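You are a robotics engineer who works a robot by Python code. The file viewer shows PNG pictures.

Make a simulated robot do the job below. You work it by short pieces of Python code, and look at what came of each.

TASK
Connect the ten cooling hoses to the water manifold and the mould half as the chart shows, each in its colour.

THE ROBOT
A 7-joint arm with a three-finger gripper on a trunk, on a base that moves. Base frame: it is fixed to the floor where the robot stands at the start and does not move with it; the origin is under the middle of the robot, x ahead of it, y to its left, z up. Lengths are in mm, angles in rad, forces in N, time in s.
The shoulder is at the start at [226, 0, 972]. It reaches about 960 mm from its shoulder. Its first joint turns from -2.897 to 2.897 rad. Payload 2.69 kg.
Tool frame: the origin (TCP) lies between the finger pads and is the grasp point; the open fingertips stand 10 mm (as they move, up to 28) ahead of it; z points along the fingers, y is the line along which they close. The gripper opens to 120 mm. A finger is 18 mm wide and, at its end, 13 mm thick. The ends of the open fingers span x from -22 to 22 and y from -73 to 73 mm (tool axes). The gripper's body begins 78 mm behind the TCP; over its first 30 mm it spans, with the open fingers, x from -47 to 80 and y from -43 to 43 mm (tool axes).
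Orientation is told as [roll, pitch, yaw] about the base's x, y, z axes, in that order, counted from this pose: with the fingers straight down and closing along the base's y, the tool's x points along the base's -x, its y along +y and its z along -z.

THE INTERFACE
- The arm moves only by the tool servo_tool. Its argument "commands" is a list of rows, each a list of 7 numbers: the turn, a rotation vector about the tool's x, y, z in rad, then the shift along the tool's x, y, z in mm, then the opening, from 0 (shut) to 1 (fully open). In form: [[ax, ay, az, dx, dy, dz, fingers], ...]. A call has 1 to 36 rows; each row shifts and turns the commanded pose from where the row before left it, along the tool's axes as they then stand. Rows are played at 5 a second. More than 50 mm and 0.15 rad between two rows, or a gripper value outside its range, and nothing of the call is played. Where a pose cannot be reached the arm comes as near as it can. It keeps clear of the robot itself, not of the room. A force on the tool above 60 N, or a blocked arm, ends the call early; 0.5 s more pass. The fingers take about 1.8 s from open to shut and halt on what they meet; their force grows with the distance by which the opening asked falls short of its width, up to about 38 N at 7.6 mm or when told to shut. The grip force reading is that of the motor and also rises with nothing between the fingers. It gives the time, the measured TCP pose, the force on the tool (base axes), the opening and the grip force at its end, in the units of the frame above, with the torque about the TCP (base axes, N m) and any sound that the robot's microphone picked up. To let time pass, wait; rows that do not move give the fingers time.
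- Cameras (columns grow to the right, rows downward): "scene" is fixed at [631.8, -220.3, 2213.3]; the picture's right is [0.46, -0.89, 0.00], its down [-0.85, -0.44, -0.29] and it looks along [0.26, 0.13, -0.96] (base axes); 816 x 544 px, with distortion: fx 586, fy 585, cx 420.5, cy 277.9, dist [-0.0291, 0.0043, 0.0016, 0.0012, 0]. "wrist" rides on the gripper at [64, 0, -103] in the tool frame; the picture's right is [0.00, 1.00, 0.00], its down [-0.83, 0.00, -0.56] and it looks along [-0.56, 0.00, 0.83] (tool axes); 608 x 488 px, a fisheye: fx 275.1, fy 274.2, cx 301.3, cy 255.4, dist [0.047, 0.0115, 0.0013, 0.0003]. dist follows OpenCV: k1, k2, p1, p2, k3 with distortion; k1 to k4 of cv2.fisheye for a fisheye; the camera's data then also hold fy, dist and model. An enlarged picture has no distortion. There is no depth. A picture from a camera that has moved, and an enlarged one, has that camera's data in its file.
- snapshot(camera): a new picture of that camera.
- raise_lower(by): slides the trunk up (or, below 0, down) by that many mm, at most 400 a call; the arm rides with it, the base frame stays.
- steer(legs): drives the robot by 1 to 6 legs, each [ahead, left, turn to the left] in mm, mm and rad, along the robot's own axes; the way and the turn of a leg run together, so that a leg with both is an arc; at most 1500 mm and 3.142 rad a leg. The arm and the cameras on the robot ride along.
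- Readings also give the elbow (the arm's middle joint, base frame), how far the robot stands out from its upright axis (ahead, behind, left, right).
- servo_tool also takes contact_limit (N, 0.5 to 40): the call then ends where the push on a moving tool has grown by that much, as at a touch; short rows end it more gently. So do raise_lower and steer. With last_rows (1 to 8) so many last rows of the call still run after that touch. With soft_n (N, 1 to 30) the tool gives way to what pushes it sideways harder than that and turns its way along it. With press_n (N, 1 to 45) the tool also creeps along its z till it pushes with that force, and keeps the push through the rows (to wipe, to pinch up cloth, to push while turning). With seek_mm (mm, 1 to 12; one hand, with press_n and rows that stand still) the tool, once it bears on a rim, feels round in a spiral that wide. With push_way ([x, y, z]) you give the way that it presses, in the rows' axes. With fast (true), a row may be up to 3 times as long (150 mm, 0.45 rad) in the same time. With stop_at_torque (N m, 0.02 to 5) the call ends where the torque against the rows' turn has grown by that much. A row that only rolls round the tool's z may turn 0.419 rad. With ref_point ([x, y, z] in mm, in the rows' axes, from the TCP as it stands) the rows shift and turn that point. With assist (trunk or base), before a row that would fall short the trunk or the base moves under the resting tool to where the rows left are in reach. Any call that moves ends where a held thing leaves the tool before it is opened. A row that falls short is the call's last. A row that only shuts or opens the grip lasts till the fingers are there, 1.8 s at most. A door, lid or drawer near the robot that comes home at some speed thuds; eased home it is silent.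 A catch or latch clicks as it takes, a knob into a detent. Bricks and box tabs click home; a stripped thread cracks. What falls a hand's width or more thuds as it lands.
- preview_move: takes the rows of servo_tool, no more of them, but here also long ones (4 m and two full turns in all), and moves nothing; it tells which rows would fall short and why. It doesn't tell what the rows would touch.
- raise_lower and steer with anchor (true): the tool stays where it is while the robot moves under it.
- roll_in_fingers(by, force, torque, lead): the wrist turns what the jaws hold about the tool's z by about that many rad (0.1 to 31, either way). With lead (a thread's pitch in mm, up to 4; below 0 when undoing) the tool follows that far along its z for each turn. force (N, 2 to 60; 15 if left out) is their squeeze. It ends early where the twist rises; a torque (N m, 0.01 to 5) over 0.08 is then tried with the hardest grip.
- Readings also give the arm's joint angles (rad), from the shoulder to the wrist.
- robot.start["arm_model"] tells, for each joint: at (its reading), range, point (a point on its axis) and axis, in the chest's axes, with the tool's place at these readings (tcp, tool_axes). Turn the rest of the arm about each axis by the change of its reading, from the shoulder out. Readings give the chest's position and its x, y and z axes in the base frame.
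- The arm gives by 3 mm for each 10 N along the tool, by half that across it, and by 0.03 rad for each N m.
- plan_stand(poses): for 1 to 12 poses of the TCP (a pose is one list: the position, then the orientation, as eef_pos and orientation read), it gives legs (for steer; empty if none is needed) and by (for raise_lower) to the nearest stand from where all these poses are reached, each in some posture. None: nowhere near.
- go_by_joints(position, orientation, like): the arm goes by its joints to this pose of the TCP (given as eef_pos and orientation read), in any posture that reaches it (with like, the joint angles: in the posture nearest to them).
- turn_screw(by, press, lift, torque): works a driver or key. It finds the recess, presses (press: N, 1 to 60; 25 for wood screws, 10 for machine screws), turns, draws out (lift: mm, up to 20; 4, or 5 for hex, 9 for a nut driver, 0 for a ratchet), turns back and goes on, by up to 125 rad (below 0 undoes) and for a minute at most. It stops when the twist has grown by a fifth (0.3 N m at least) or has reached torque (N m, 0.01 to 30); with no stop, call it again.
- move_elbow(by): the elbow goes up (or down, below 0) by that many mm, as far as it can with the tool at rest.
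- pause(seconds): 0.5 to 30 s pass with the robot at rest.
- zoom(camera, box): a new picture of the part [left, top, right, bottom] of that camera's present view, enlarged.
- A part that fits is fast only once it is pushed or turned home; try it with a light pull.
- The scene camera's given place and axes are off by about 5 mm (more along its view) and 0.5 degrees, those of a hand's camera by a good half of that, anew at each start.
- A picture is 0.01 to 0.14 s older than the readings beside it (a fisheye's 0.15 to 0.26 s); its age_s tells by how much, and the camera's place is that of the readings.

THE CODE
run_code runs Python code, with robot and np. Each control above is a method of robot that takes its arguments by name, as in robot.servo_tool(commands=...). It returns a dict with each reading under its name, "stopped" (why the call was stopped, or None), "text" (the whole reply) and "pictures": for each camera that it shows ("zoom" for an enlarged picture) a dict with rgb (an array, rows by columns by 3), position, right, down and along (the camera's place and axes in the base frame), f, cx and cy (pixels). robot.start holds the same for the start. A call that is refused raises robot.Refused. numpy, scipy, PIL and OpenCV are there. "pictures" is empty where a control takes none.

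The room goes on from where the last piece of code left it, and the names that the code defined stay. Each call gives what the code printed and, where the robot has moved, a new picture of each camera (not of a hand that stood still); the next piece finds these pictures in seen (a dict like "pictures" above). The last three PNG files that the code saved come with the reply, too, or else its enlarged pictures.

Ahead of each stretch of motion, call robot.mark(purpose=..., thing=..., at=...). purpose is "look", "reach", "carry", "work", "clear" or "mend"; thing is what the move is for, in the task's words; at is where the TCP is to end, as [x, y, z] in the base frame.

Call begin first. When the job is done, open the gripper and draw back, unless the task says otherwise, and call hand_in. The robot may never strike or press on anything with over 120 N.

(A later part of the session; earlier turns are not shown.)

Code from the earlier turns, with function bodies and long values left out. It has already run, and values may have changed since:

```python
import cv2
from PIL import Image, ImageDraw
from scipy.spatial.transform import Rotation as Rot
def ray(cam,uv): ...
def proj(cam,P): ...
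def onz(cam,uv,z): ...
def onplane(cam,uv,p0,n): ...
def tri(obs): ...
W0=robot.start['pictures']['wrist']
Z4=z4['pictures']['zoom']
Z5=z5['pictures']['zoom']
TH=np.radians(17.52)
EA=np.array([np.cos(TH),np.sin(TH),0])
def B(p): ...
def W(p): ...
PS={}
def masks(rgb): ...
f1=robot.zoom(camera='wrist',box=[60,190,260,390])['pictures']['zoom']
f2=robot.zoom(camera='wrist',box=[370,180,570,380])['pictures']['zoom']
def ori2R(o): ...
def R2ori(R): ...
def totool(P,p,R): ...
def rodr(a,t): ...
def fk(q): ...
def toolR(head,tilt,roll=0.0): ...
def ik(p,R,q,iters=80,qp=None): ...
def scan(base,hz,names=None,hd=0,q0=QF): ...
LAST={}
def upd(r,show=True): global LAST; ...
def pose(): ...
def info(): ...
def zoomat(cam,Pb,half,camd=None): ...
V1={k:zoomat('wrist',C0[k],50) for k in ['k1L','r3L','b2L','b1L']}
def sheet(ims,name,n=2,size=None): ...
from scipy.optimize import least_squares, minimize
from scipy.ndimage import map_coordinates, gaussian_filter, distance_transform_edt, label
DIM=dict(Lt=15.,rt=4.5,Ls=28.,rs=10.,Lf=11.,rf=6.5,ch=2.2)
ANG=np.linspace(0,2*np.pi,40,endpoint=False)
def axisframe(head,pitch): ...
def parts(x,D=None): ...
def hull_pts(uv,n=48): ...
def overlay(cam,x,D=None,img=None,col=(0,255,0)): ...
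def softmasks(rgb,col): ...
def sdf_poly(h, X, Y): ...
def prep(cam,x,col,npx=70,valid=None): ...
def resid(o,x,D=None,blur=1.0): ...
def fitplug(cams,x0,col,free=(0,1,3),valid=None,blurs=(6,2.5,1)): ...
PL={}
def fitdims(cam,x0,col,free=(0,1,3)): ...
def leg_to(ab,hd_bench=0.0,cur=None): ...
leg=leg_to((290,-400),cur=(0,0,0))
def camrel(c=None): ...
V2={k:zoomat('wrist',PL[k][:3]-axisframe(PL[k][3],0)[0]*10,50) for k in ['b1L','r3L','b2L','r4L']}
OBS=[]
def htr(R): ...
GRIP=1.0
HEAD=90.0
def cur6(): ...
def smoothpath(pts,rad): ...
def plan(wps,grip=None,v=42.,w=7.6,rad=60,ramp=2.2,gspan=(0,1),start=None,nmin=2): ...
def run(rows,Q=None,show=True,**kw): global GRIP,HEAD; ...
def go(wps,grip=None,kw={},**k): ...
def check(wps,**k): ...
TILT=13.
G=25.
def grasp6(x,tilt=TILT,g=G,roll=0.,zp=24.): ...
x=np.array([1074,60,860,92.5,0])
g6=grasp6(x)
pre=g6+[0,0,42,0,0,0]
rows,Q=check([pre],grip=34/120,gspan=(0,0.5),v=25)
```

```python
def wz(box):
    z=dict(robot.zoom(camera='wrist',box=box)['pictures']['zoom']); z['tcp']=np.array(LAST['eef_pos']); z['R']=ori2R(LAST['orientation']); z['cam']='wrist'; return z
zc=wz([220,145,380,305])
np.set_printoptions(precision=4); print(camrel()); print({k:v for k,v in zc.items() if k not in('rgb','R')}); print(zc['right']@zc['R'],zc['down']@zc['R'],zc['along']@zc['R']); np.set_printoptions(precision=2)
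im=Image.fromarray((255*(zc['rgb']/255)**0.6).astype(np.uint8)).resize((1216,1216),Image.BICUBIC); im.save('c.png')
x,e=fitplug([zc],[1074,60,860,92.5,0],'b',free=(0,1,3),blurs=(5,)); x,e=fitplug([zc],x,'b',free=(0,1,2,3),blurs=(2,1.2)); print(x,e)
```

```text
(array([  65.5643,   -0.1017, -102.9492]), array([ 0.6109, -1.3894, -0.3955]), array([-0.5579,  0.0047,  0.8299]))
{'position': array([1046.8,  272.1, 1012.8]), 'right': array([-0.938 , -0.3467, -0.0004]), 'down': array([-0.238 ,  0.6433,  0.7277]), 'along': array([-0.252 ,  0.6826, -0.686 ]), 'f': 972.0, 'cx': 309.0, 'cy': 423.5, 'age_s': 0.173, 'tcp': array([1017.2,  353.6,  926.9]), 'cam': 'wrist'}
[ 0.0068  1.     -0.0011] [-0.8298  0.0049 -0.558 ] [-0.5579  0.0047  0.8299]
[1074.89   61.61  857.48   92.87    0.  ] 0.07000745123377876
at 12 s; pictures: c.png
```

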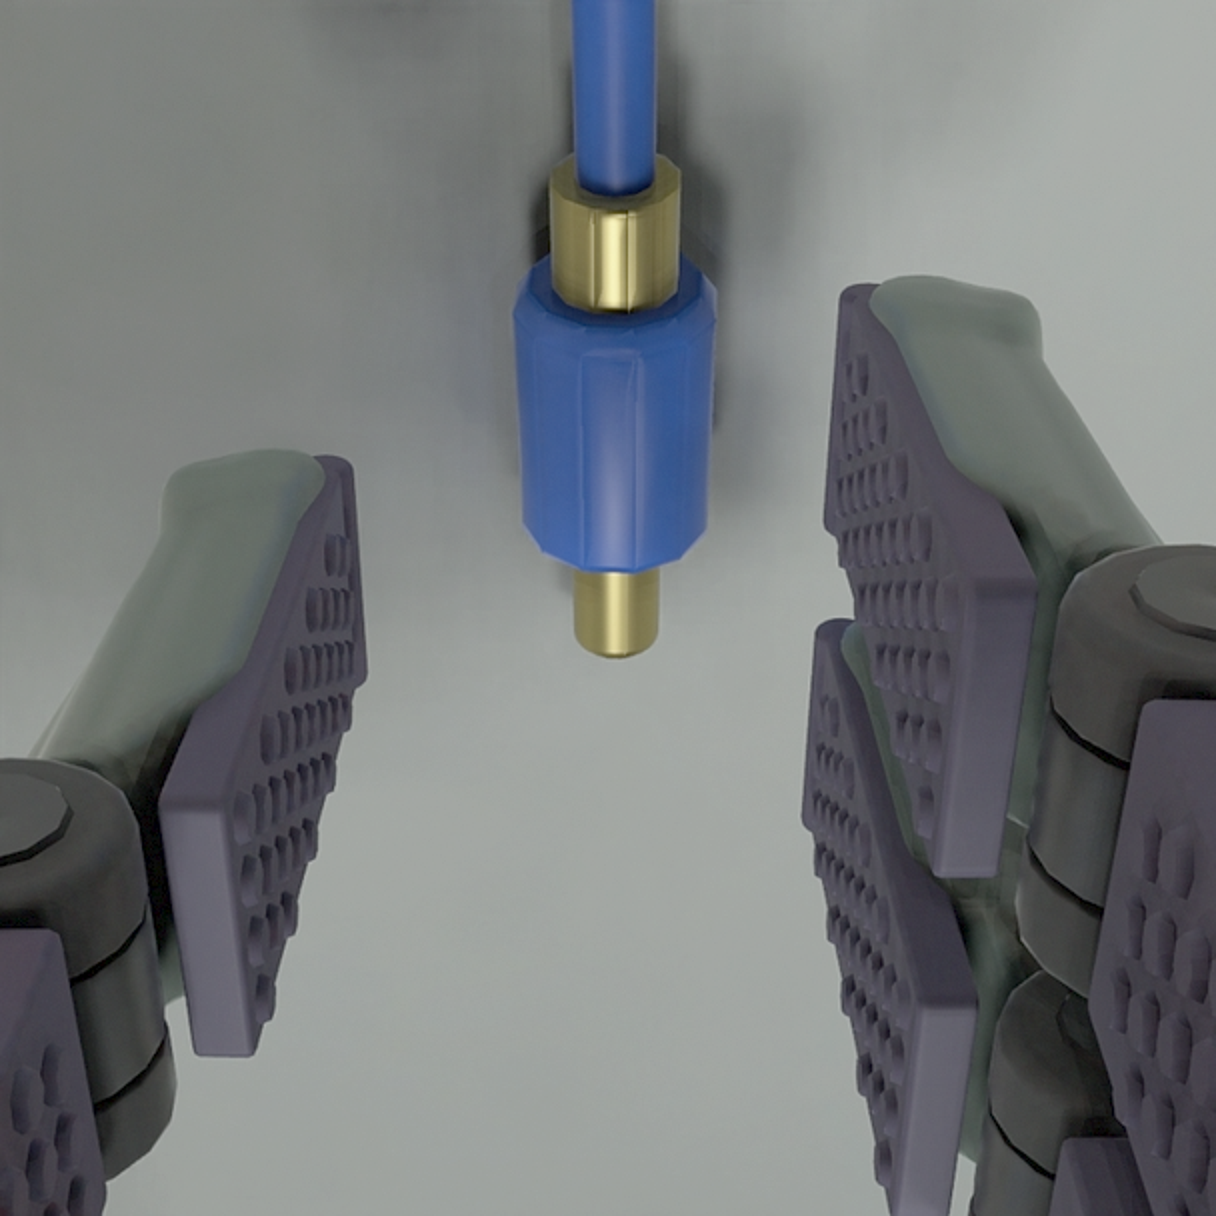

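```python
a0=np.radians(33.8); RC0=np.c_[[0,1,0],[-np.cos(a0),0,-np.sin(a0)],[-np.sin(a0),0,np.cos(a0)]]
def camray(z,uv): 
    uv=np.array(uv,float); return (uv-[z['cx'],z['cy']])/z['f']
def relrot(z,full): return np.c_[full['right'],full['down'],full['along']].T@np.c_[z['right'],z['down'],z['along']]
print(relrot(f1,W0).round(3))
data=[]
for z,w,key,sc,pts in [(zc,17.25,0,0.5,[(-1,0,1,0,(352,460)),(-1,0,-1,0,(367,680)),(-1,0,1,1,(222,805)),(-1,0,-1,1,(255,1052)),(1,1,1,0,(839,288)),(1,1,-1,0,(824,525)),(1,1,1,1,(968,592)),(1,1,-1,1,(938,874)),(1,-1,1,0,(815,624)),(1,-1,-1,0,(803,824)),(1,-1,1,1,(918,1010))]),
   (f1,59.9,1,1,[(-1,0,1,0,(414,114)),(-1,0,-1,0,(434,183)),(-1,0,1,1,(283,243)),(-1,0,-1,1,(322,323))]),
   (f2,59.9,1,1,[(1,1,1,0,(121,110)),(1,1,-1,0,(99,178)),(1,1,1,1,(247,213)),(1,1,-1,1,(222,297)),(1,-1,1,0,(92,205)),(1,-1,-1,0,(75,260)),(1,-1,1,1,(188,330)),(1,-1,-1,1,(165,392))])]:
    for sy,fc,ex,bs,uv in pts: data.append((w,key,sy,fc,ex,bs,camray(z,(np.array(uv)+0.5)*sc-0.5),z['f']))
def fcal(v):
    c=np.array([64,0,-103])+v[:3]; R=RC0@Rot.from_rotvec(v[3:6]/200).as_matrix(); zt=v[6:8];Lp,hw,hb,fc0,dw=v[8:13]; o=[]
    for w,key,sy,fc,ex,bs,n,f in data:
        P=np.array([fc*fc0+ex*(hb if bs else hw),sy*(w+dw),zt[key]-bs*Lp]); q=R.T@(P-c); o+=list((q[:2]/q[2]-n)*f/2)
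    return np.r_[o,v[:3]/3,v[3:6]/1.0,(zt[1]-10)/0.5,(fc0-13)/0.3,dw/0.5]
r=least_squares(fcal,[0,0,0,0,0,0,28,10,47,9,9,13,0]); print(r.x,np.sqrt(np.mean(r.fun**2)))
CP=np.array([64,0,-103])+r.x[:3]; RC=RC0@Rot.from_rotvec(r.x[3:6]/200).as_matrix()
def own(z):
    z=dict(z); R=z['R']@RC; z['position']=z['tcp']+z['R']@CP; z['right'],z['down'],z['along']=R.T; return z
x,e=fitplug([own(zc)],x,'b',free=(0,1,3),blurs=(5,)); x,e=fitplug([own(zc)],x,'b',free=(0,1,2,3),blurs=(2,1.2)); print(x,e)
for k,c,x0 in OBS:
    y,e=fitplug([own(c)],x0,k[0],free=(0,1,2,3),blurs=(4,1.5)); print(k,y,e)
```

```text
[[ 1.  0. -0.]
 [ 0.  1.  0.]
 [-0.  0.  1.]]
[-3.32  0.5  -3.24  4.97  2.33 -1.16 27.9  10.09 48.    8.88  8.19 12.81  0.8 ] 1.902638502720853
[1072.97   62.34  857.69   93.19    0.  ] 0.0687898204480221
r3L [949.38 238.03 859.6   90.28   0.  ] 0.047606654822534816
b2L [865.12 117.51 866.9   84.43   0.  ] 0.02198596535819107
b1L [1060.92   61.08  867.14   94.02    0.  ] 0.030375405129184966
b1L [1071.8    58.19  857.6    93.45    0.  ] 0.0374179018664995
r3L [953.18 237.99 853.85  89.34   0.  ] 0.11786738729019366
b2L [870.05 115.18 858.28  83.56   0.  ] 0.09067465432163119
at 12 s; pictures: none, as the robot has not moved
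```

```python
print(r.fun[:2*len(data)].reshape(-1,2).T)
def fcal2(v):
    c=np.array([64,0,-103])+v[:3]; R=RC0@Rot.from_rotvec(v[3:6]/200).as_matrix(); zt=v[6:8];Lp,hw,hb,fc0,dw,dwb,dw1,dwb1=v[8:16]; o=[]
    for w,key,sy,fc,ex,bs,n,f in data:
        P=np.array([fc*fc0+ex*(hb if bs else hw),sy*(w+[[dw,dwb],[dw1,dwb1]][key][bs]),zt[key]-bs*Lp]); q=R.T@(P-c); o+=list((q[:2]/q[2]-n)*f/2)
    return np.r_[o,v[:3]/2,v[3:6]/0.5,(zt[1]-10)/0.5,(fc0-13)/0.3,v[12:16]/1.0]
r2=least_squares(fcal2,[0,0,0,0,0,0,28,10,47,9,9,13,0,0,0,0]); print(r2.x,np.sqrt(np.mean(r2.fun**2))); print(r2.fun[:2*len(data)].reshape(-1,2).T)
```

```text
[[-2.43 -2.46  4.    2.56  3.6   2.8  -2.02 -2.66  3.22  2.45 -1.67 -0.95 -1.45 -0.82 -1.62 -0.44  1.01  0.33 -6.38  0.72  1.48  1.38 -1.3 ]
 [-0.44 -0.81  1.37  1.83 -0.46  0.21 -0.72 -0.4  -0.45 -0.81  0.44 -0.78 -0.94  1.65  0.9  -0.86 -1.05  0.2  -1.37 -1.1  -1.17  1.57  0.43]]
[-1.28  1.66  0.54  0.15  0.44 -0.86 27.3   9.97 44.89  8.81  8.24 12.81 -0.45  1.41 -0.77  1.45] 1.125886812323027
[[ 0.87  1.21  0.14 -0.21  0.71  0.27 -0.03 -0.68  0.81  0.39  0.4   0.36  0.43 -1.26 -1.18 -0.45  0.72  1.53 -5.78  0.25  0.88  1.91 -1.06]
 [ 0.37  0.01  1.2   0.81 -0.87  0.34 -0.61 -0.66  0.33 -0.16 -0.78  0.81  0.33  1.71 -0.18 -0.57 -0.5   0.49 -1.54 -0.23 -0.45  0.74 -1.05]]
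at 12 s; pictures: none, as the robot has not moved
```

```python
CP=np.array([64,0,-103])+r2.x[:3]; RC=RC0@Rot.from_rotvec(r2.x[3:6]/200).as_matrix()
x,e=fitplug([own(zc)],x,'b',free=(0,1,2,3),blurs=(3,1.2)); print(x,e)
xb,e=fitplug([own(V2['b1L'])],x,'b',free=(0,1,2,3),blurs=(3,1.2)); print(xb,e)
xc,e=fitplug([own(V2['b1L']),own(zc)],x,'b',free=(0,1,2,3),blurs=(3,1.2)); print(xc,e)
g6=grasp6(x); print(g6, 'lowest corner z',g6[2]-27.5*np.cos(np.radians(13))-22*np.sin(np.radians(13)))
X1=x.copy()
go([g6+[0,0,10,0,0,0]],v=18)
c=cur6(); 
go([np.r_[g6[:2],c[2]-20,g6[3:]]],v=1.5,ramp=0.6,kw=dict(contact_limit=2.0))
```

```text
[1073.49   64.11  857.24   92.74    0.  ] 0.07057843561377153
[1072.43   61.59  857.45   92.55    0.  ] 0.04168731659768727
[1073.15   63.28  856.73   92.91    0.  ] 0.10139699671972745
[1074.94   33.75  880.63   92.74   13.      0.  ] lowest corner z 848.881233403141
t 13.0 p [1074.    33.1  891. ] head 92.7 tilt 13.4 roll 0.0 F [-0.   0.6  0.1] w 34.5 gf 0.0 stop None
   >> ["joints allow a turn about the tool's z of: [3.491, -2.269]"]
t 15.2 p [1075.    34.1  883.7] head 92.9 tilt 13.0 roll 0.1 F [ 0.2 -0.2  1.1] w 34.5 gf 0.0 stop stopped in row 8: the force on the tool changed by as much as was asked; the commanded pose now lies on the row's line, as far along as the tool got
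   >> ["joints allow a turn about the tool's z of: [3.491, -2.269]", "stopped in row 8: the force on the tool changed by as much as was asked; the commanded pose now lies on the row's line, as far along as the tool got"]
at 15 s; pictures: scene, wrist
```

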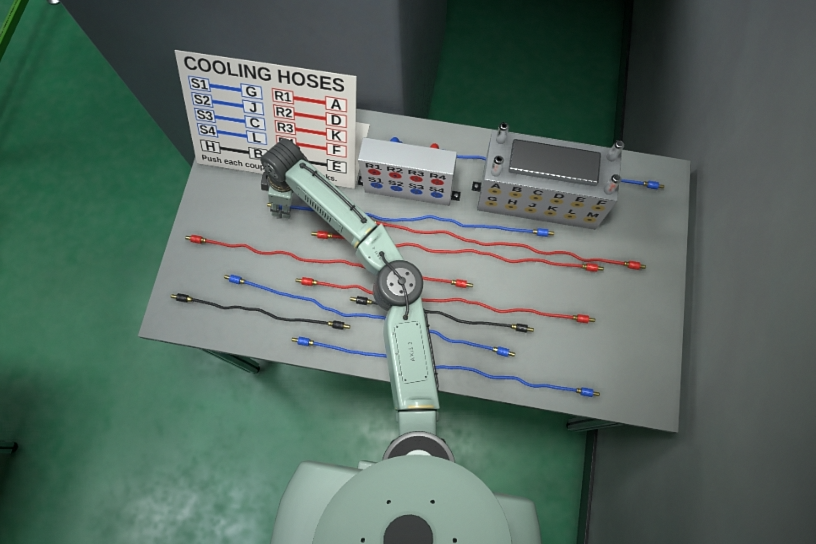

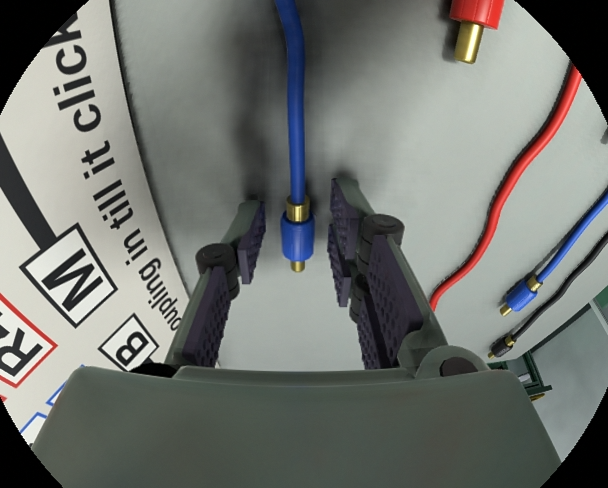

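```python
zd=own(wz([220,160,380,320]))
ZT=852.1; ZA=861.0
x,e=fitplug([zd],X1+[0,-3,3.8,0,0],'b',free=(0,1,3),blurs=(4,1.2)); print(x,e)
print(fitdims(zd,x,'b'))
x2,e=fitplug([own(zc)],X1+[0,-3,3.8,0,0],'b',free=(0,1,3),blurs=(4,1.2)); print(fitdims(own(zc),x2,'b'))
x3,e=fitplug([own(V2['b1L'])],X1+[0,-3,3.8,0,0],'b',free=(0,1,3),blurs=(4,1.2)); print(fitdims(own(V2['b1L']),x3,'b'))
def inhand(x):
    p,R=pose(); d=axisframe(x[3],x[4])[0]; c=R.T@(np.array(x[:3])-p); dt=R.T@d
    s=-c[0]/dt[0]; o=c+dt*s
    return dict(g=round(-s,1),y=round(o[1],1),zp=round(o[2],1),tilt=round(np.degrees(np.arctan2(dt[2],-dt[0])),1),yaw=round(np.degrees(np.arcsin(dt[1])),1),yfront=round(c[1],1))
print(inhand(x))
def bright(a,g=0.7): return (255*(a/255)**g).astype(np.uint8)
Image.fromarray(overlay(zd,x,img=bright(zd['rgb']))).resize((1000,1000),Image.BICUBIC).save('c.png')
```

```text
[1073.53   61.37  861.04   92.7     0.  ] 0.10237656911055829
(array([1073.52,   61.64,  861.04,   92.74,    0.  ]), array([14.93,  4.23, 26.42,  8.86,  5.36,  5.51]), np.float64(0.0882249880469076))
(array([1073.6 ,   61.47,  861.04,   92.76,    0.  ]), array([15.01,  4.26, 25.97,  8.83,  6.02,  5.59]), np.float64(0.05727775438536194))
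(array([1071.26,   59.94,  861.04,   92.52,    0.  ]), array([15.35,  4.4 , 25.78,  9.01,  7.56,  5.6 ]), np.float64(0.03618288190133072))
{'g': np.float64(22.1), 'y': np.float64(0.2), 'zp': np.float64(23.3), 'tilt': np.float64(13.0), 'yaw': np.float64(-0.3), 'yfront': np.float64(0.1)}
at 15 s; pictures: c.png
```

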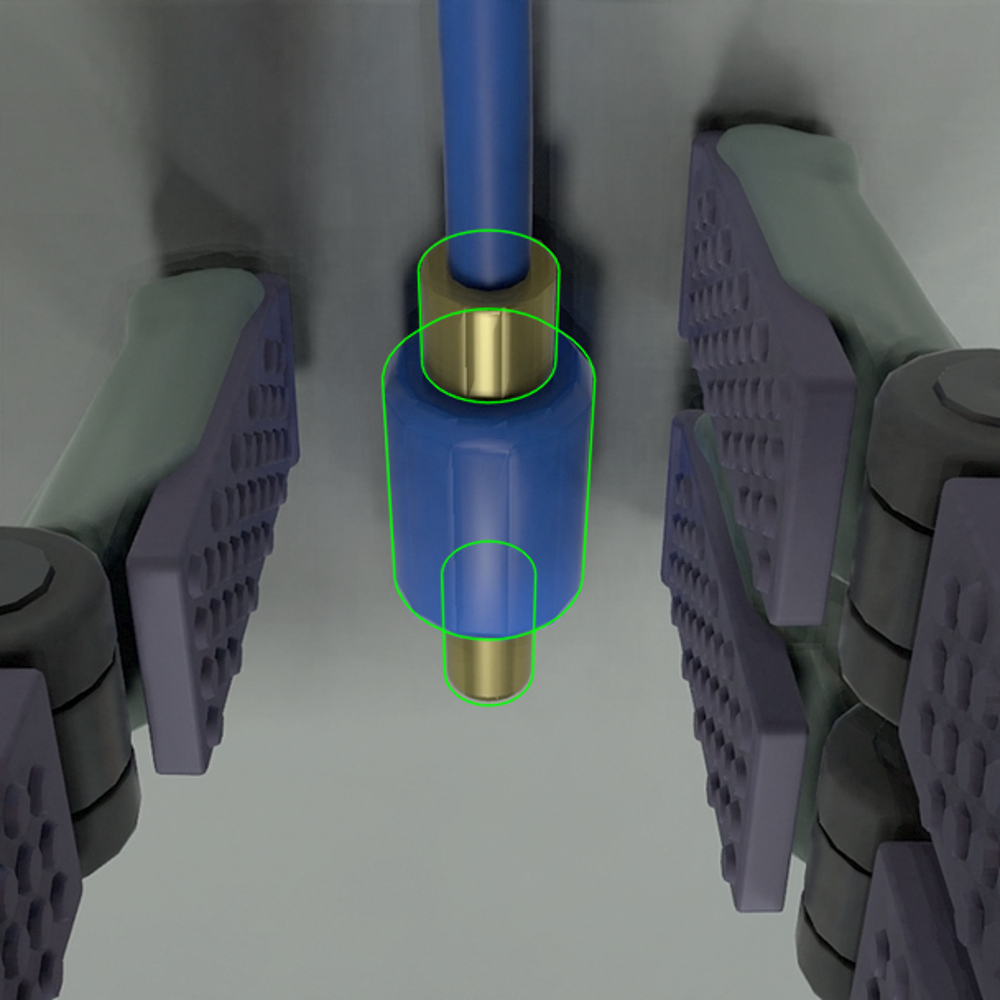

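```python
DIM.update(Lt=15.1,rt=4.35,Ls=26.,rs=8.9,Lf=9.,rf=5.6,ch=2.0)
_res0=resid
def resid(o,x,D=None,blur=1.0):
    r=_res0(o,x,D,blur); n=len(r)//2; r[n:]*=o['w']; return r
def rel(db,grip=None,n=1):
    """rows for a straight bench-frame shift"""
    p,R=pose(); v=R.T@np.array(db,float)/n
    return [[0,0,0,*map(float,v),GRIP if grip is None else grip] for i in range(n)]
d=axisframe(x[3],0)[0]
rows=rel(-d*3+[0,0,0.5],grip=28/120)+rel([0,0,0],grip=0.0)
run(rows)
ze=own(wz([220,160,380,320]))
x,e=fitplug([ze],x,'b',free=(0,1,3),blurs=(3,1.2)); print(x,e,inhand(x))
Image.fromarray(overlay(ze,x,img=bright(ze['rgb']))).resize((1000,1000),Image.BICUBIC).save('c.png')
```

```text
t 16.0 p [1075.7   30.6  883.1] head 92.9 tilt 13.0 roll 0.1 F [ 0.8 -0.2  0.2] w 18.8 gf 32.4 stop None
   >> ["joints allow a turn about the tool's z of: [3.491, -2.269]"]
[1074.36   59.71  861.04   92.81    0.  ] 0.06761230214736227 {'g': np.float64(24.1), 'y': np.float64(-0.1), 'zp': np.float64(22.6), 'tilt': np.float64(13.0), 'yaw': np.float64(-0.1), 'yfront': np.float64(-0.2)}
at 16 s; pictures: scene, wrist, c.png
```

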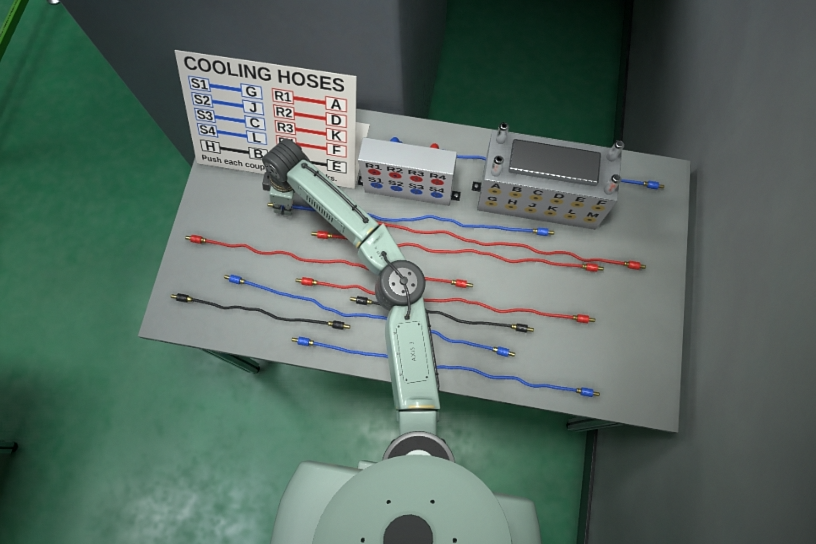

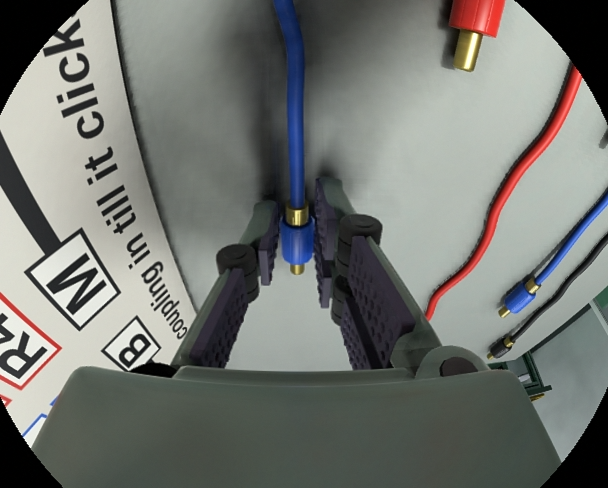

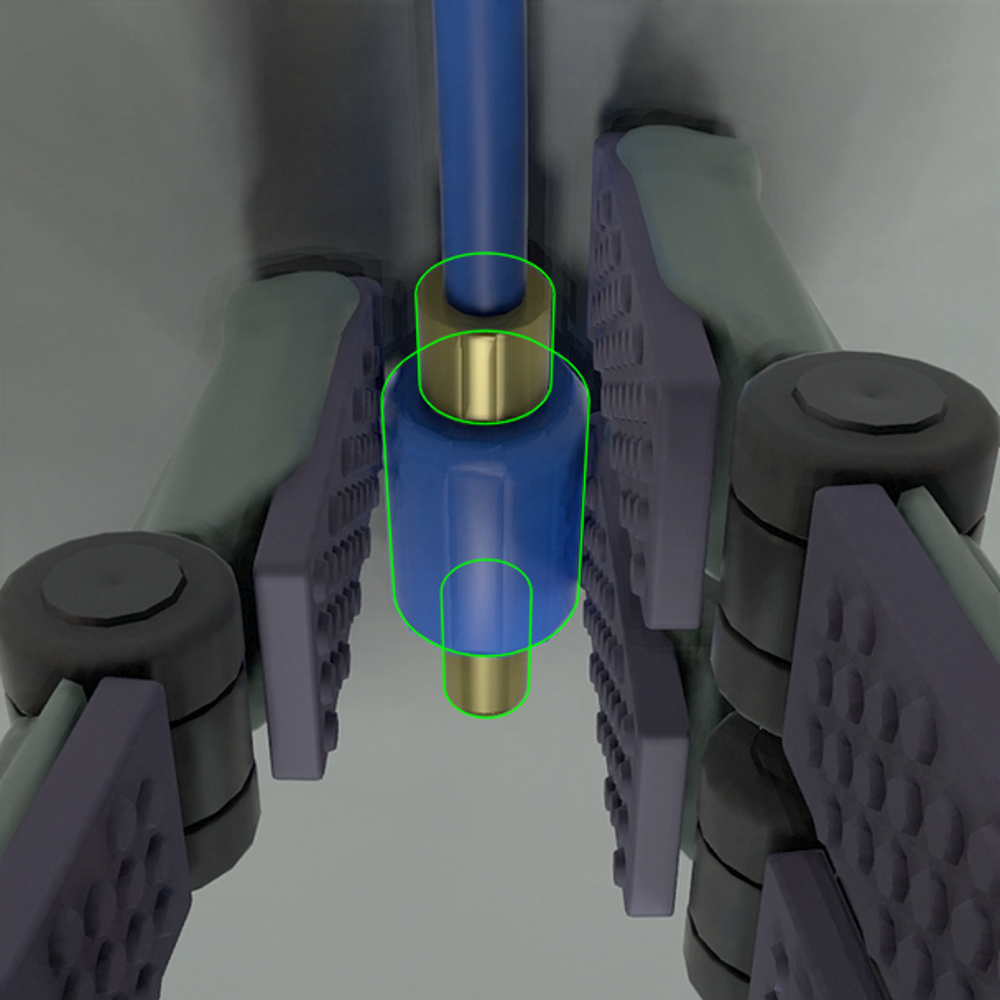

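```python
robot.mark(purpose='carry',thing='blue cooling hose to manifold port S4',at=W([1121,-340,925]).tolist())
c=cur6()
wps=[[c[0]-5,c[1]-5,975,88,13,0],[890,-170,1040,35,13,0],[930,-340,990,0,13,0],[1072,-340,926,0,13,0]]
rows,Q=check(wps,rad=110)
run(rows,Q); info()
```

```text
19 rows; every row is in reach
t 20.4 p [1070.9 -337.8  924.4] head 0.1 tilt 13.1 roll 0.2 F [ 0.2 -0.1 -0.9] w 18.8 gf 37.7 stop None
   >> ["joints allow a turn about the tool's z of: [2.094, -3.84]"]
q [0.747, 1.703, -1.372, 1.716, 1.543, -1.62, 0.974] elbow [ 798. -616. 1084.] trunk [-606.0, 7.0] base [395.9, -296.0, 0.301] chest [ 412. -401. 1031.]
at 20 s; pictures: scene, wrist
```

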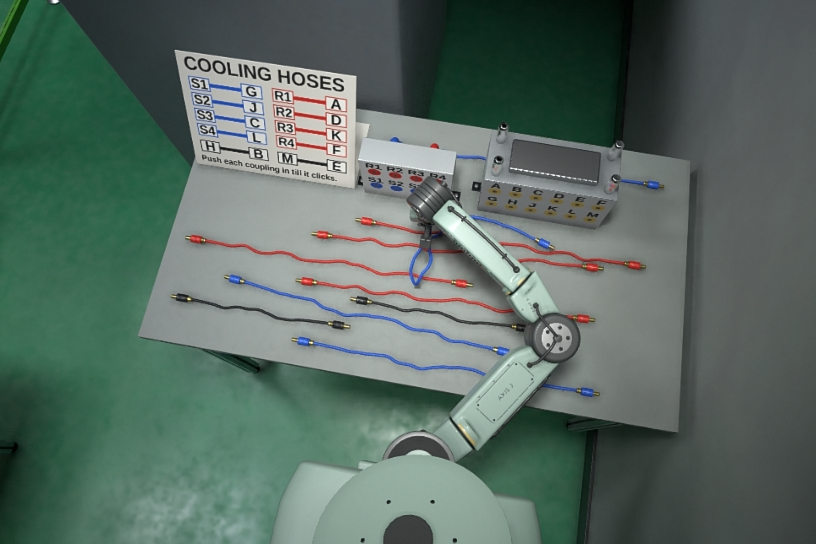

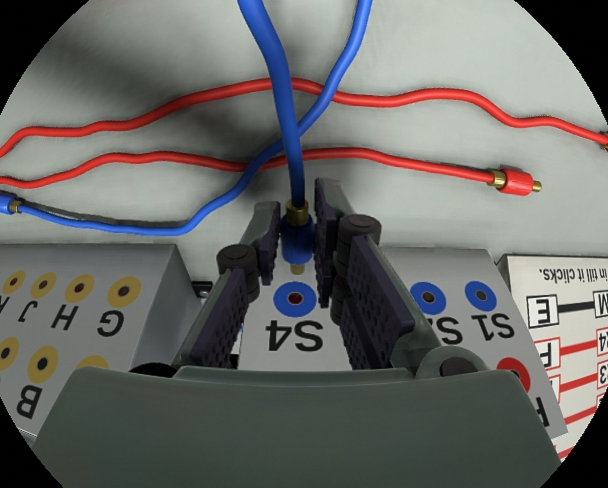

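```python
def wfull():
    z=dict(seen['wrist']); z['tcp']=np.array(LAST['eef_pos']); z['R']=ori2R(LAST['orientation']); return own(z)
def wzoomat(Pb,half): return own(zoomat('wrist',Pb,half,camd=wfull()))
RO=15.0; RI=5.3
def ringmask(rgb,name):
    f=gaussian_filter(rgb.astype(float),(0.8,0.8,0)); r,g,b=f[...,0],f[...,1],f[...,2]; s=r+g+b+12
    if name[0]=='S' and len(name)==2: return (b-r)/s
    if name[0]=='R' and len(name)==2: return (r-b)/s
    return ((r+g)/2-b)/s
def fitring(cam,P0,name,free=(1,2),ro=None,show=None):
    """edge fit of the ring's outer rim, on the plane a=const"""
    m=ringmask(cam['rgb'],name); P=np.array(P0,float); ro=ro or RO; H,Wd=m.shape
    an=np.linspace(0,2*np.pi,120,endpoint=False); U=np.c_[0*an,np.cos(an),np.sin(an)]
    for it,span in enumerate((8,5,2.5,1.5)):
        rs=np.linspace(ro-span,ro+span,81)
        uv=proj(cam,W((P+U[:,None,:]*rs[None,:,None]).reshape(-1,3)))
        ok=((uv[:,0]>1)&(uv[:,0]<Wd-2)&(uv[:,1]>1)&(uv[:,1]<H-2)).reshape(120,81).all(1)
        pr=map_coordinates(m,[uv[:,1],uv[:,0]],order=1,mode='nearest').reshape(120,81)
        gr=-np.gradient(gaussian_filter(pr,(0,2)),axis=1); j=gr.argmax(1); gm=gr.max(1)
        ok&=(gm>0.4*np.percentile(gm,75))&(j>1)&(j<79)
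        E=uv.reshape(120,81,2)[np.arange(120),j][ok]
        Q=B(onplane(cam,E,W(P),EA))[:,1:]
        r=least_squares(lambda v:np.r_[np.hypot(Q[:,0]-v[0],Q[:,1]-v[1])-v[2],(v[2]-ro)*(3 if it<2 else 0.3)],[P[1],P[2],ro],loss='cauchy',f_scale=1.0 if it<2 else 0.2)
        P[1:]=r.x[:2]; rr=r.x[2]
    inl=np.abs(r.fun[:-1])<0.4
    return P,rr,int(inl.sum())
def drawring(cam,P,img=None,rs=(15,5.3)):
    im=np.ascontiguousarray(cam['rgb'].copy() if img is None else img)
    for r in rs:
        uv=proj(cam,W(P+r*np.c_[0*ANG,np.cos(ANG),np.sin(ANG)])); cv2.polylines(im,[np.round(uv*16).astype(np.int32)],True,(255,255,0),1,cv2.LINE_AA,4)
    return im
for k in ['S1','S4','R2']: print('scene',k,fitring(Z4,PS[k],k))
for k in ['G','K','F']: print('scene',k,fitring(Z5,PS[k],k))
zi=own(wz([220,180,380,340]))
RG={};ims=[]
for k in ['S4','S1','S2','G','H','J','K','B']:
    P0=PS[k]+[11,-4,-4]; c=zi if k=='S4' else wzoomat(P0,40)
    P,rr,n=fitring(c,P0,k); RG[k]=(c,P,rr); print(k,P,'r %.2f'%rr,n,P-PS[k]); ims.append(drawring(c,P))
sheet(ims,'o.png',4,(400,400))
p,R=pose(); 
def plug_from_hand(g=25,zp=23.3,tilt=13):
    p,R=pose(); dt=np.array([-np.cos(np.radians(tilt)),0,np.sin(np.radians(tilt))]); d=R@dt; c=p+R@(np.array([0,0,zp])+dt*g)
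    return np.r_[c,np.degrees(np.arctan2(d[1],d[0])),np.degrees(np.arcsin(d[2]))]
x,e=fitplug([zi],plug_from_hand(),'b',free=(0,1,3),blurs=(3,1.2)); print(x,e,inhand(x))
x5,e=fitplug([zi],x,'b',free=(0,1,2,3,4),blurs=(1.2,)); print(x5,e,inhand(x5))
Image.fromarray(drawring(zi,RG['S4'][1],overlay(zi,x,img=bright(zi['rgb'])))).resize((1000,1000),Image.BICUBIC).save('c.png')
```

```text
scene S1 (array([1141.04, -185.08,  907.08]), np.float64(14.789763318108111), 120)
scene S4 (array([1141.04, -334.44,  906.54]), np.float64(14.814820671721975), 119)
scene R2 (array([1141.04, -234.79,  976.7 ]), np.float64(14.746096454972117), 120)
scene G (array([1140.74, -468.75,  906.59]), np.float64(14.992564413717393), 112)
scene K (array([1140.74, -612.4 ,  906.02]), np.float64(14.911926926940865), 112)
scene F (array([1140.74, -708.12,  975.57]), np.float64(14.907174228804882), 117)
S4 [1152.04 -339.84  897.97] r 15.49 120 [11.   -5.43 -7.67]
S1 [1152.04 -187.86  899.86] r 15.11 120 [11.   -2.93 -6.63]
S2 [1152.04 -238.07  899.26] r 15.33 94 [11.   -3.2  -7.03]
G [1151.74 -480.79  896.42] r 15.97 120 [ 11.   -11.86  -8.93]
H [1151.74 -532.17  895.8 ] r 16.03 120 [ 11.   -15.19  -9.3 ]
J [1151.74 -564.31  901.33] r 15.00 40 [11.    0.57 -3.53]
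K [1151.74 -618.97  905.91] r 15.23 33 [11.   -6.43  0.84]
B [1151.74 -532.37  969.42] r 16.01 120 [ 11.   -15.55  -6.01]
[1101.08 -337.87  901.76   -0.26    0.12] 0.1506099785712212 {'g': np.float64(24.9), 'y': np.float64(-0.0), 'zp': np.float64(23.3), 'tilt': np.float64(13.0), 'yaw': np.float64(-0.4), 'yfront': np.float64(-0.2)}
[1105.85 -337.94  897.65   -0.24    2.53] 0.14692634239423358 {'g': np.float64(28.5), 'y': np.float64(-0.1), 'zp': np.float64(28.8), 'tilt': np.float64(10.6), 'yaw': np.float64(-0.4), 'yfront': np.float64(-0.3)}
at 20 s; pictures: o.png, c.png
```

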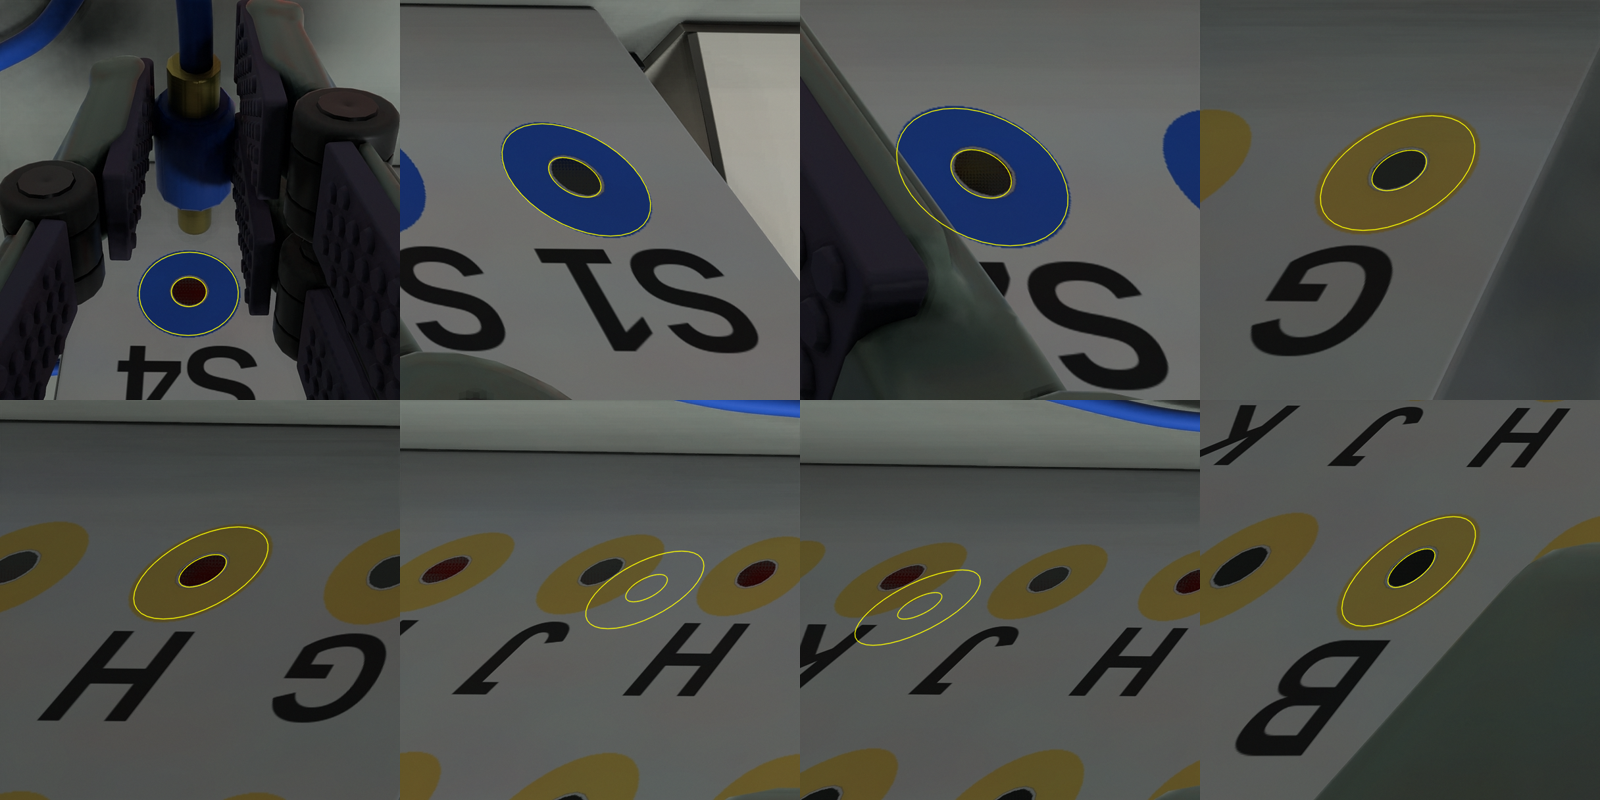

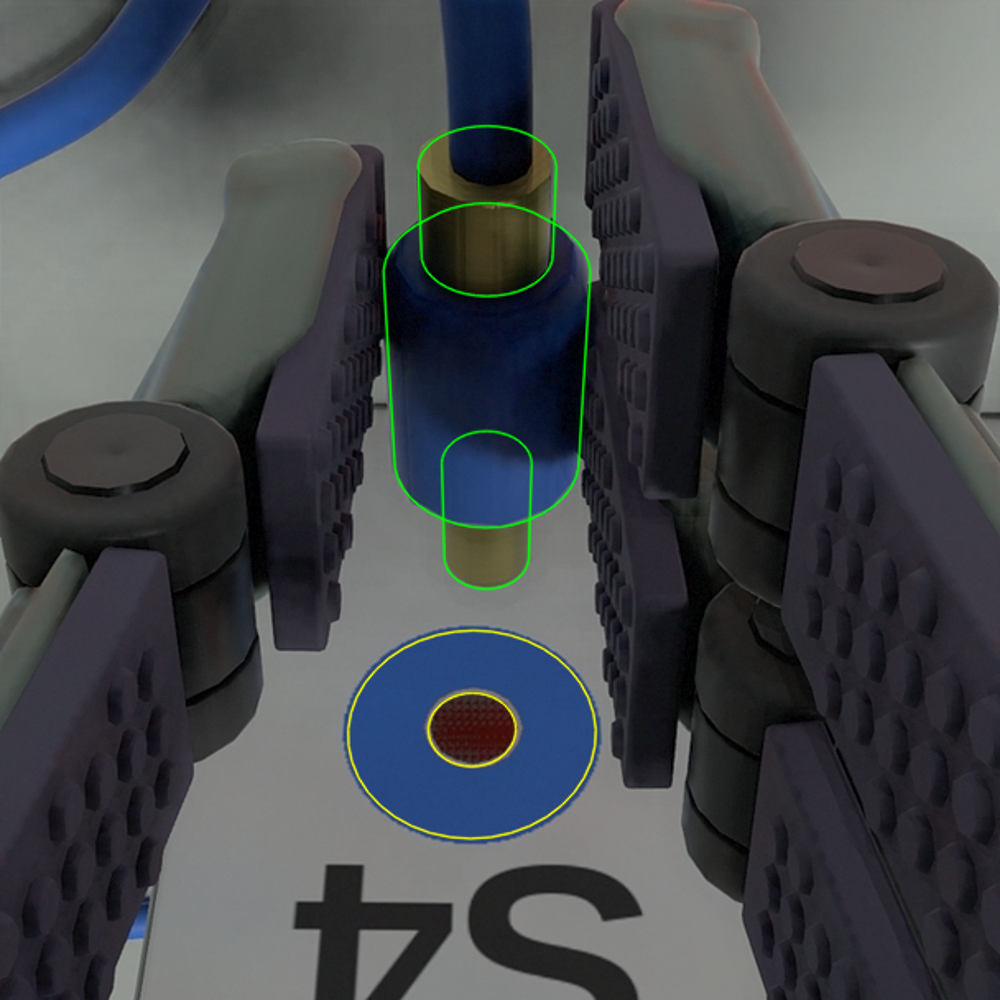

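```python
LAY={}
for i in range(4): LAY['S%d'%(i+1)]=np.array([-185.0-49.9*i,0]); LAY['R%d'%(i+1)]=np.array([-185.0-49.9*i,70.])
for i,k in enumerate('GHJKLM'): LAY[k]=np.array([-469.2-48.0*i,0])
for i,k in enumerate('ABCDEF'): LAY[k]=np.array([-469.2-48.0*i,70.])
for k,dl in [('J',[11,-18.5,-9.5]),('K',[11,-22,-10])]:
    c=RG[k][0]; P,rr,n=fitring(c,PS[k]+dl,k,ro=16); RG[k]=(c,P,rr); print(k,P,rr,n)
def portpos(k,F):
    s,h=LAY[k]; s=s+400; y=np.radians(F[3])
    return np.array([F[0]-s*np.sin(y),F[1]+s*np.cos(y),F[2]+h+s*np.radians(F[4])])
def solveface(RG,F0,pri=None):
    def f(F):
        o=[]
        for k,(c,P,rr) in RG.items():
            o+=list((proj(c,W(portpos(k,F)))-proj(c,W(P)))/c['f']*160/0.2)
        return np.r_[o,F[4]/0.3] if pri is None else np.r_[o,(F-F0)/pri]
    r=least_squares(f,F0); return r.x,r.fun
F,res=solveface(RG,np.array([1145,-405,902,0,0.])); print(F,res)
for k,(c,P,rr) in RG.items():
    cp=B(c['position']); print(k,portpos(k,F),'radius at that depth %.2f'%(rr*(portpos(k,F)[0]-cp[0])/(P[0]-cp[0])))
wf=wfull(); print(B(onz(wf,[(490,249),(400,249),(175,244),(60,244),(20,244)],ZT)))
```

```text
J [1151.74 -583.97  895.18] 16.15730430786739 120
K [1151.74 -636.37  894.53] 16.28676881503469 120
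[1145.54 -405.18  901.55   -1.03    0.02] [-0.62 -0.03  0.09  0.    0.26 -0.08 -0.24 -0.01  0.06 -0.08 -0.2  -0.16 -0.39 -0.17  0.77  0.39  0.06]
S4 [1146.71 -339.89  901.57] radius at that depth 14.99
S1 [1149.4  -190.21  901.62] radius at that depth 14.87
S2 [1148.5 -240.1  901.6] radius at that depth 15.01
G [1144.3  -474.37  901.53] radius at that depth 15.25
H [1143.44 -522.36  901.51] radius at that depth 15.23
J [1142.58 -570.35  901.5 ] radius at that depth 15.26
K [1141.72 -618.34  901.48] radius at that depth 15.30
B [1143.44 -522.36  971.51] radius at that depth 15.21
[[1145.44 -156.9   852.1 ]
 [1146.73 -251.31  852.1 ]
 [1141.29 -442.95  852.1 ]
 [1139.15 -580.15  852.1 ]
 [1137.7  -650.23  852.1 ]]
at 20 s; pictures: none, as the robot has not moved
```

```python
FACE=F.copy()
def tcp_for(x,xt):
    """TCP 6-vector that brings the held plug from pose x to pose xt"""
    p,R=pose(); A=np.c_[axisframe(x[3],x[4])]; 
    A=np.stack(axisframe(x[3],x[4]),1); Bm=np.stack(axisframe(xt[3],xt[4]),1); T=Bm@A.T
    o=htr(T@R); o[0]+=360*np.round((xt[3]-o[0])/360)
    return np.r_[np.array(xt[:3])+T@(p-np.array(x[:3])),o]
def target(P,out,hd=None):
    hd=FACE[3] if hd is None else hd
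    return np.r_[np.array(P)-axisframe(hd,0)[0]*out,hd,0]
P=portpos('S4',FACE); XH=x.copy()
t1=tcp_for(x,target(P,15.1+4)); t2=tcp_for(x,target(P,0)); print(t1,t2)
robot.mark(purpose='work',thing='push the blue coupling into S4',at=W(t2[:3]).tolist())
go([t1],v=12)
din=axisframe(FACE[3],0)[0]
r=run(rel(din*19,n=8),contact_limit=5)
print(r['torque'], 'to flush',(t2[:3]-pose()[0]))
zj=own(wz([220,180,380,340])); Image.fromarray(bright(zj['rgb'])).resize((900,900),Image.BICUBIC).save('c.png')
```

```text
[1097.46 -339.12  924.27   -0.64   13.      0.22] [1116.56 -339.46  924.27   -0.64   13.      0.22]
t 21.7 p [1097.7 -340.5  925.5] head -0.8 tilt 13.3 roll 0.2 F [ 1.4 -0.2  0. ] w 18.8 gf 37.3 stop None
   >> ["joints allow a turn about the tool's z of: [2.094, -3.84]"]
t 22.7 p [1098.  -341.   925.9] head -0.8 tilt 13.2 roll 0.2 F [-1.8  0.  -0.8] w 18.8 gf 37.6 stop stopped in row 2: the force on the tool changed by as much as was asked; the commanded pose now lies on the row's line, as far along as the tool got
   >> ["joints allow a turn about the tool's z of: [2.094, -3.84]", "stopped in row 2: the force on the tool changed by as much as was asked; the commanded pose now lies on the row's line, as far along as the tool got"]
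[0.0, 0.02, 0.01] to flush [18.57  1.49 -1.63]
at 23 s; pictures: scene, wrist, c.png
```

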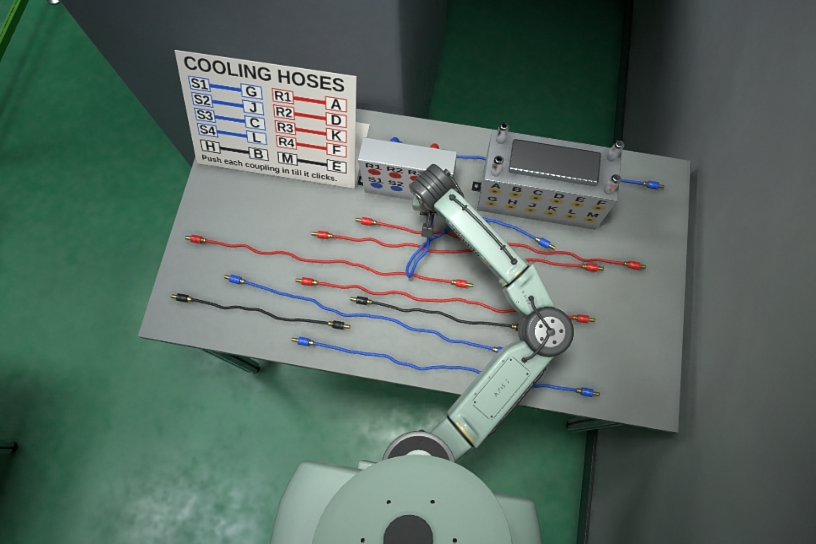

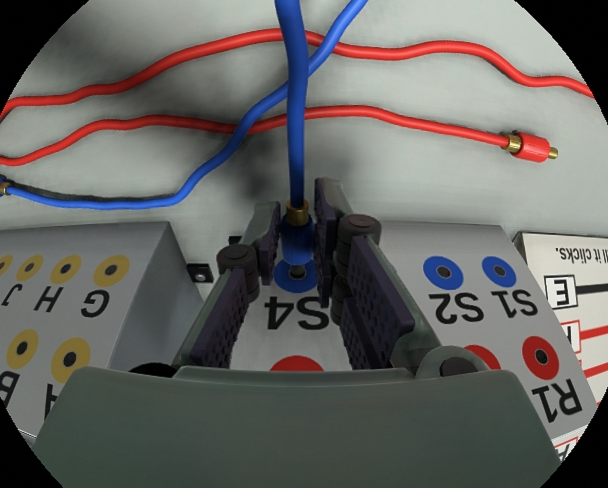

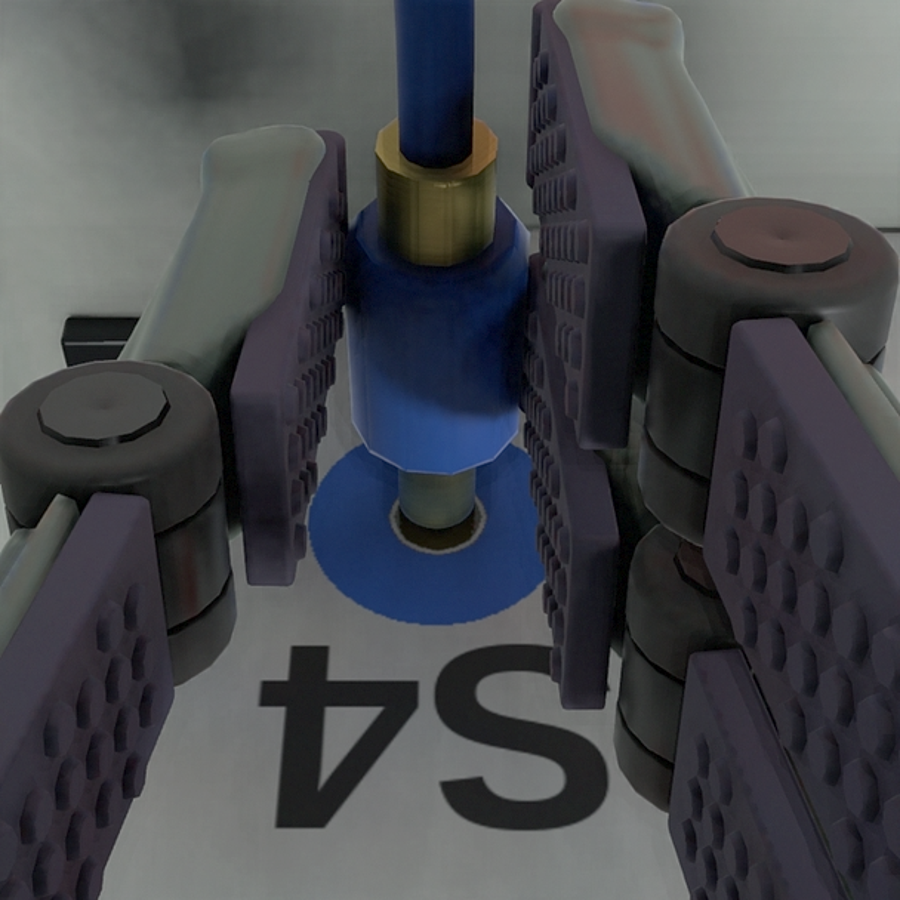

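```python
def viewrings(names,F,half=40,main=None):
    RG={}
    for k in names:
        P0=portpos(k,F); c=main[1] if (main and k==main[0]) else wzoomat(P0,half)
        try:
            P,rr,n=fitring(c,P0,k)
        except Exception as ex: print(k,'fail'); continue
        print('  ',k,P,'r %.2f'%rr,n)
        if n>35: RG[k]=(c,P,rr)
    return RG
RG2=viewrings(['S4','S1','S2','R1','G','H','J','A','B'],FACE,main=('S4',zj))
F2,res=solveface(RG2,FACE); print(F2,res)
x,e=fitplug([zj],plug_from_hand(),'b',free=(0,1,3),blurs=(3,1.2)); print(x,e,inhand(x)); print('port-plug',portpos('S4',F2)-x[:3])
Image.fromarray(drawring(zj,portpos('S4',F2),overlay(zj,x,img=bright(zj['rgb'])))).resize((1000,1000),Image.BICUBIC).save('c.png')
s=zoomat('scene',[1120,-340,950],50); Image.fromarray(s['rgb']).save('s.png')
```

```text
S4 [1146.71 -341.92  902.34] r 14.97 71
   S1 [1149.4  -193.09  901.88] r 14.76 120
   S2 [1148.5  -242.68  902.11] r 14.86 120
   R1 [1149.4  -192.6   971.46] r 14.75 120
   G [1144.3  -476.09  902.71] r 15.22 120
   H [1143.44 -524.    902.84] r 15.20 120
   J [1142.58 -571.68  903.05] r 15.26 120
   A [1144.3  -476.09  972.4 ] r 15.17 95
   B [1143.44 -524.    972.55] r 15.18 120
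[1145.95 -407.32  902.11   -1.03   -0.18] [-0.46 -0.34  1.01 -0.32  0.28 -0.6  -0.88  0.71  0.14 -0.17  0.4  -0.11 -0.07 -0.35 -0.22  0.35  0.15  0.31 -0.6 ]
[1128.9  -341.51  903.32   -1.25    0.24] 0.25857811178256035 {'g': np.float64(25.6), 'y': np.float64(0.0), 'zp': np.float64(23.3), 'tilt': np.float64(13.0), 'yaw': np.float64(-0.5), 'yfront': np.float64(-0.2)}
port-plug [18.23 -0.53 -1.42]
at 23 s; pictures: c.png, s.png
```

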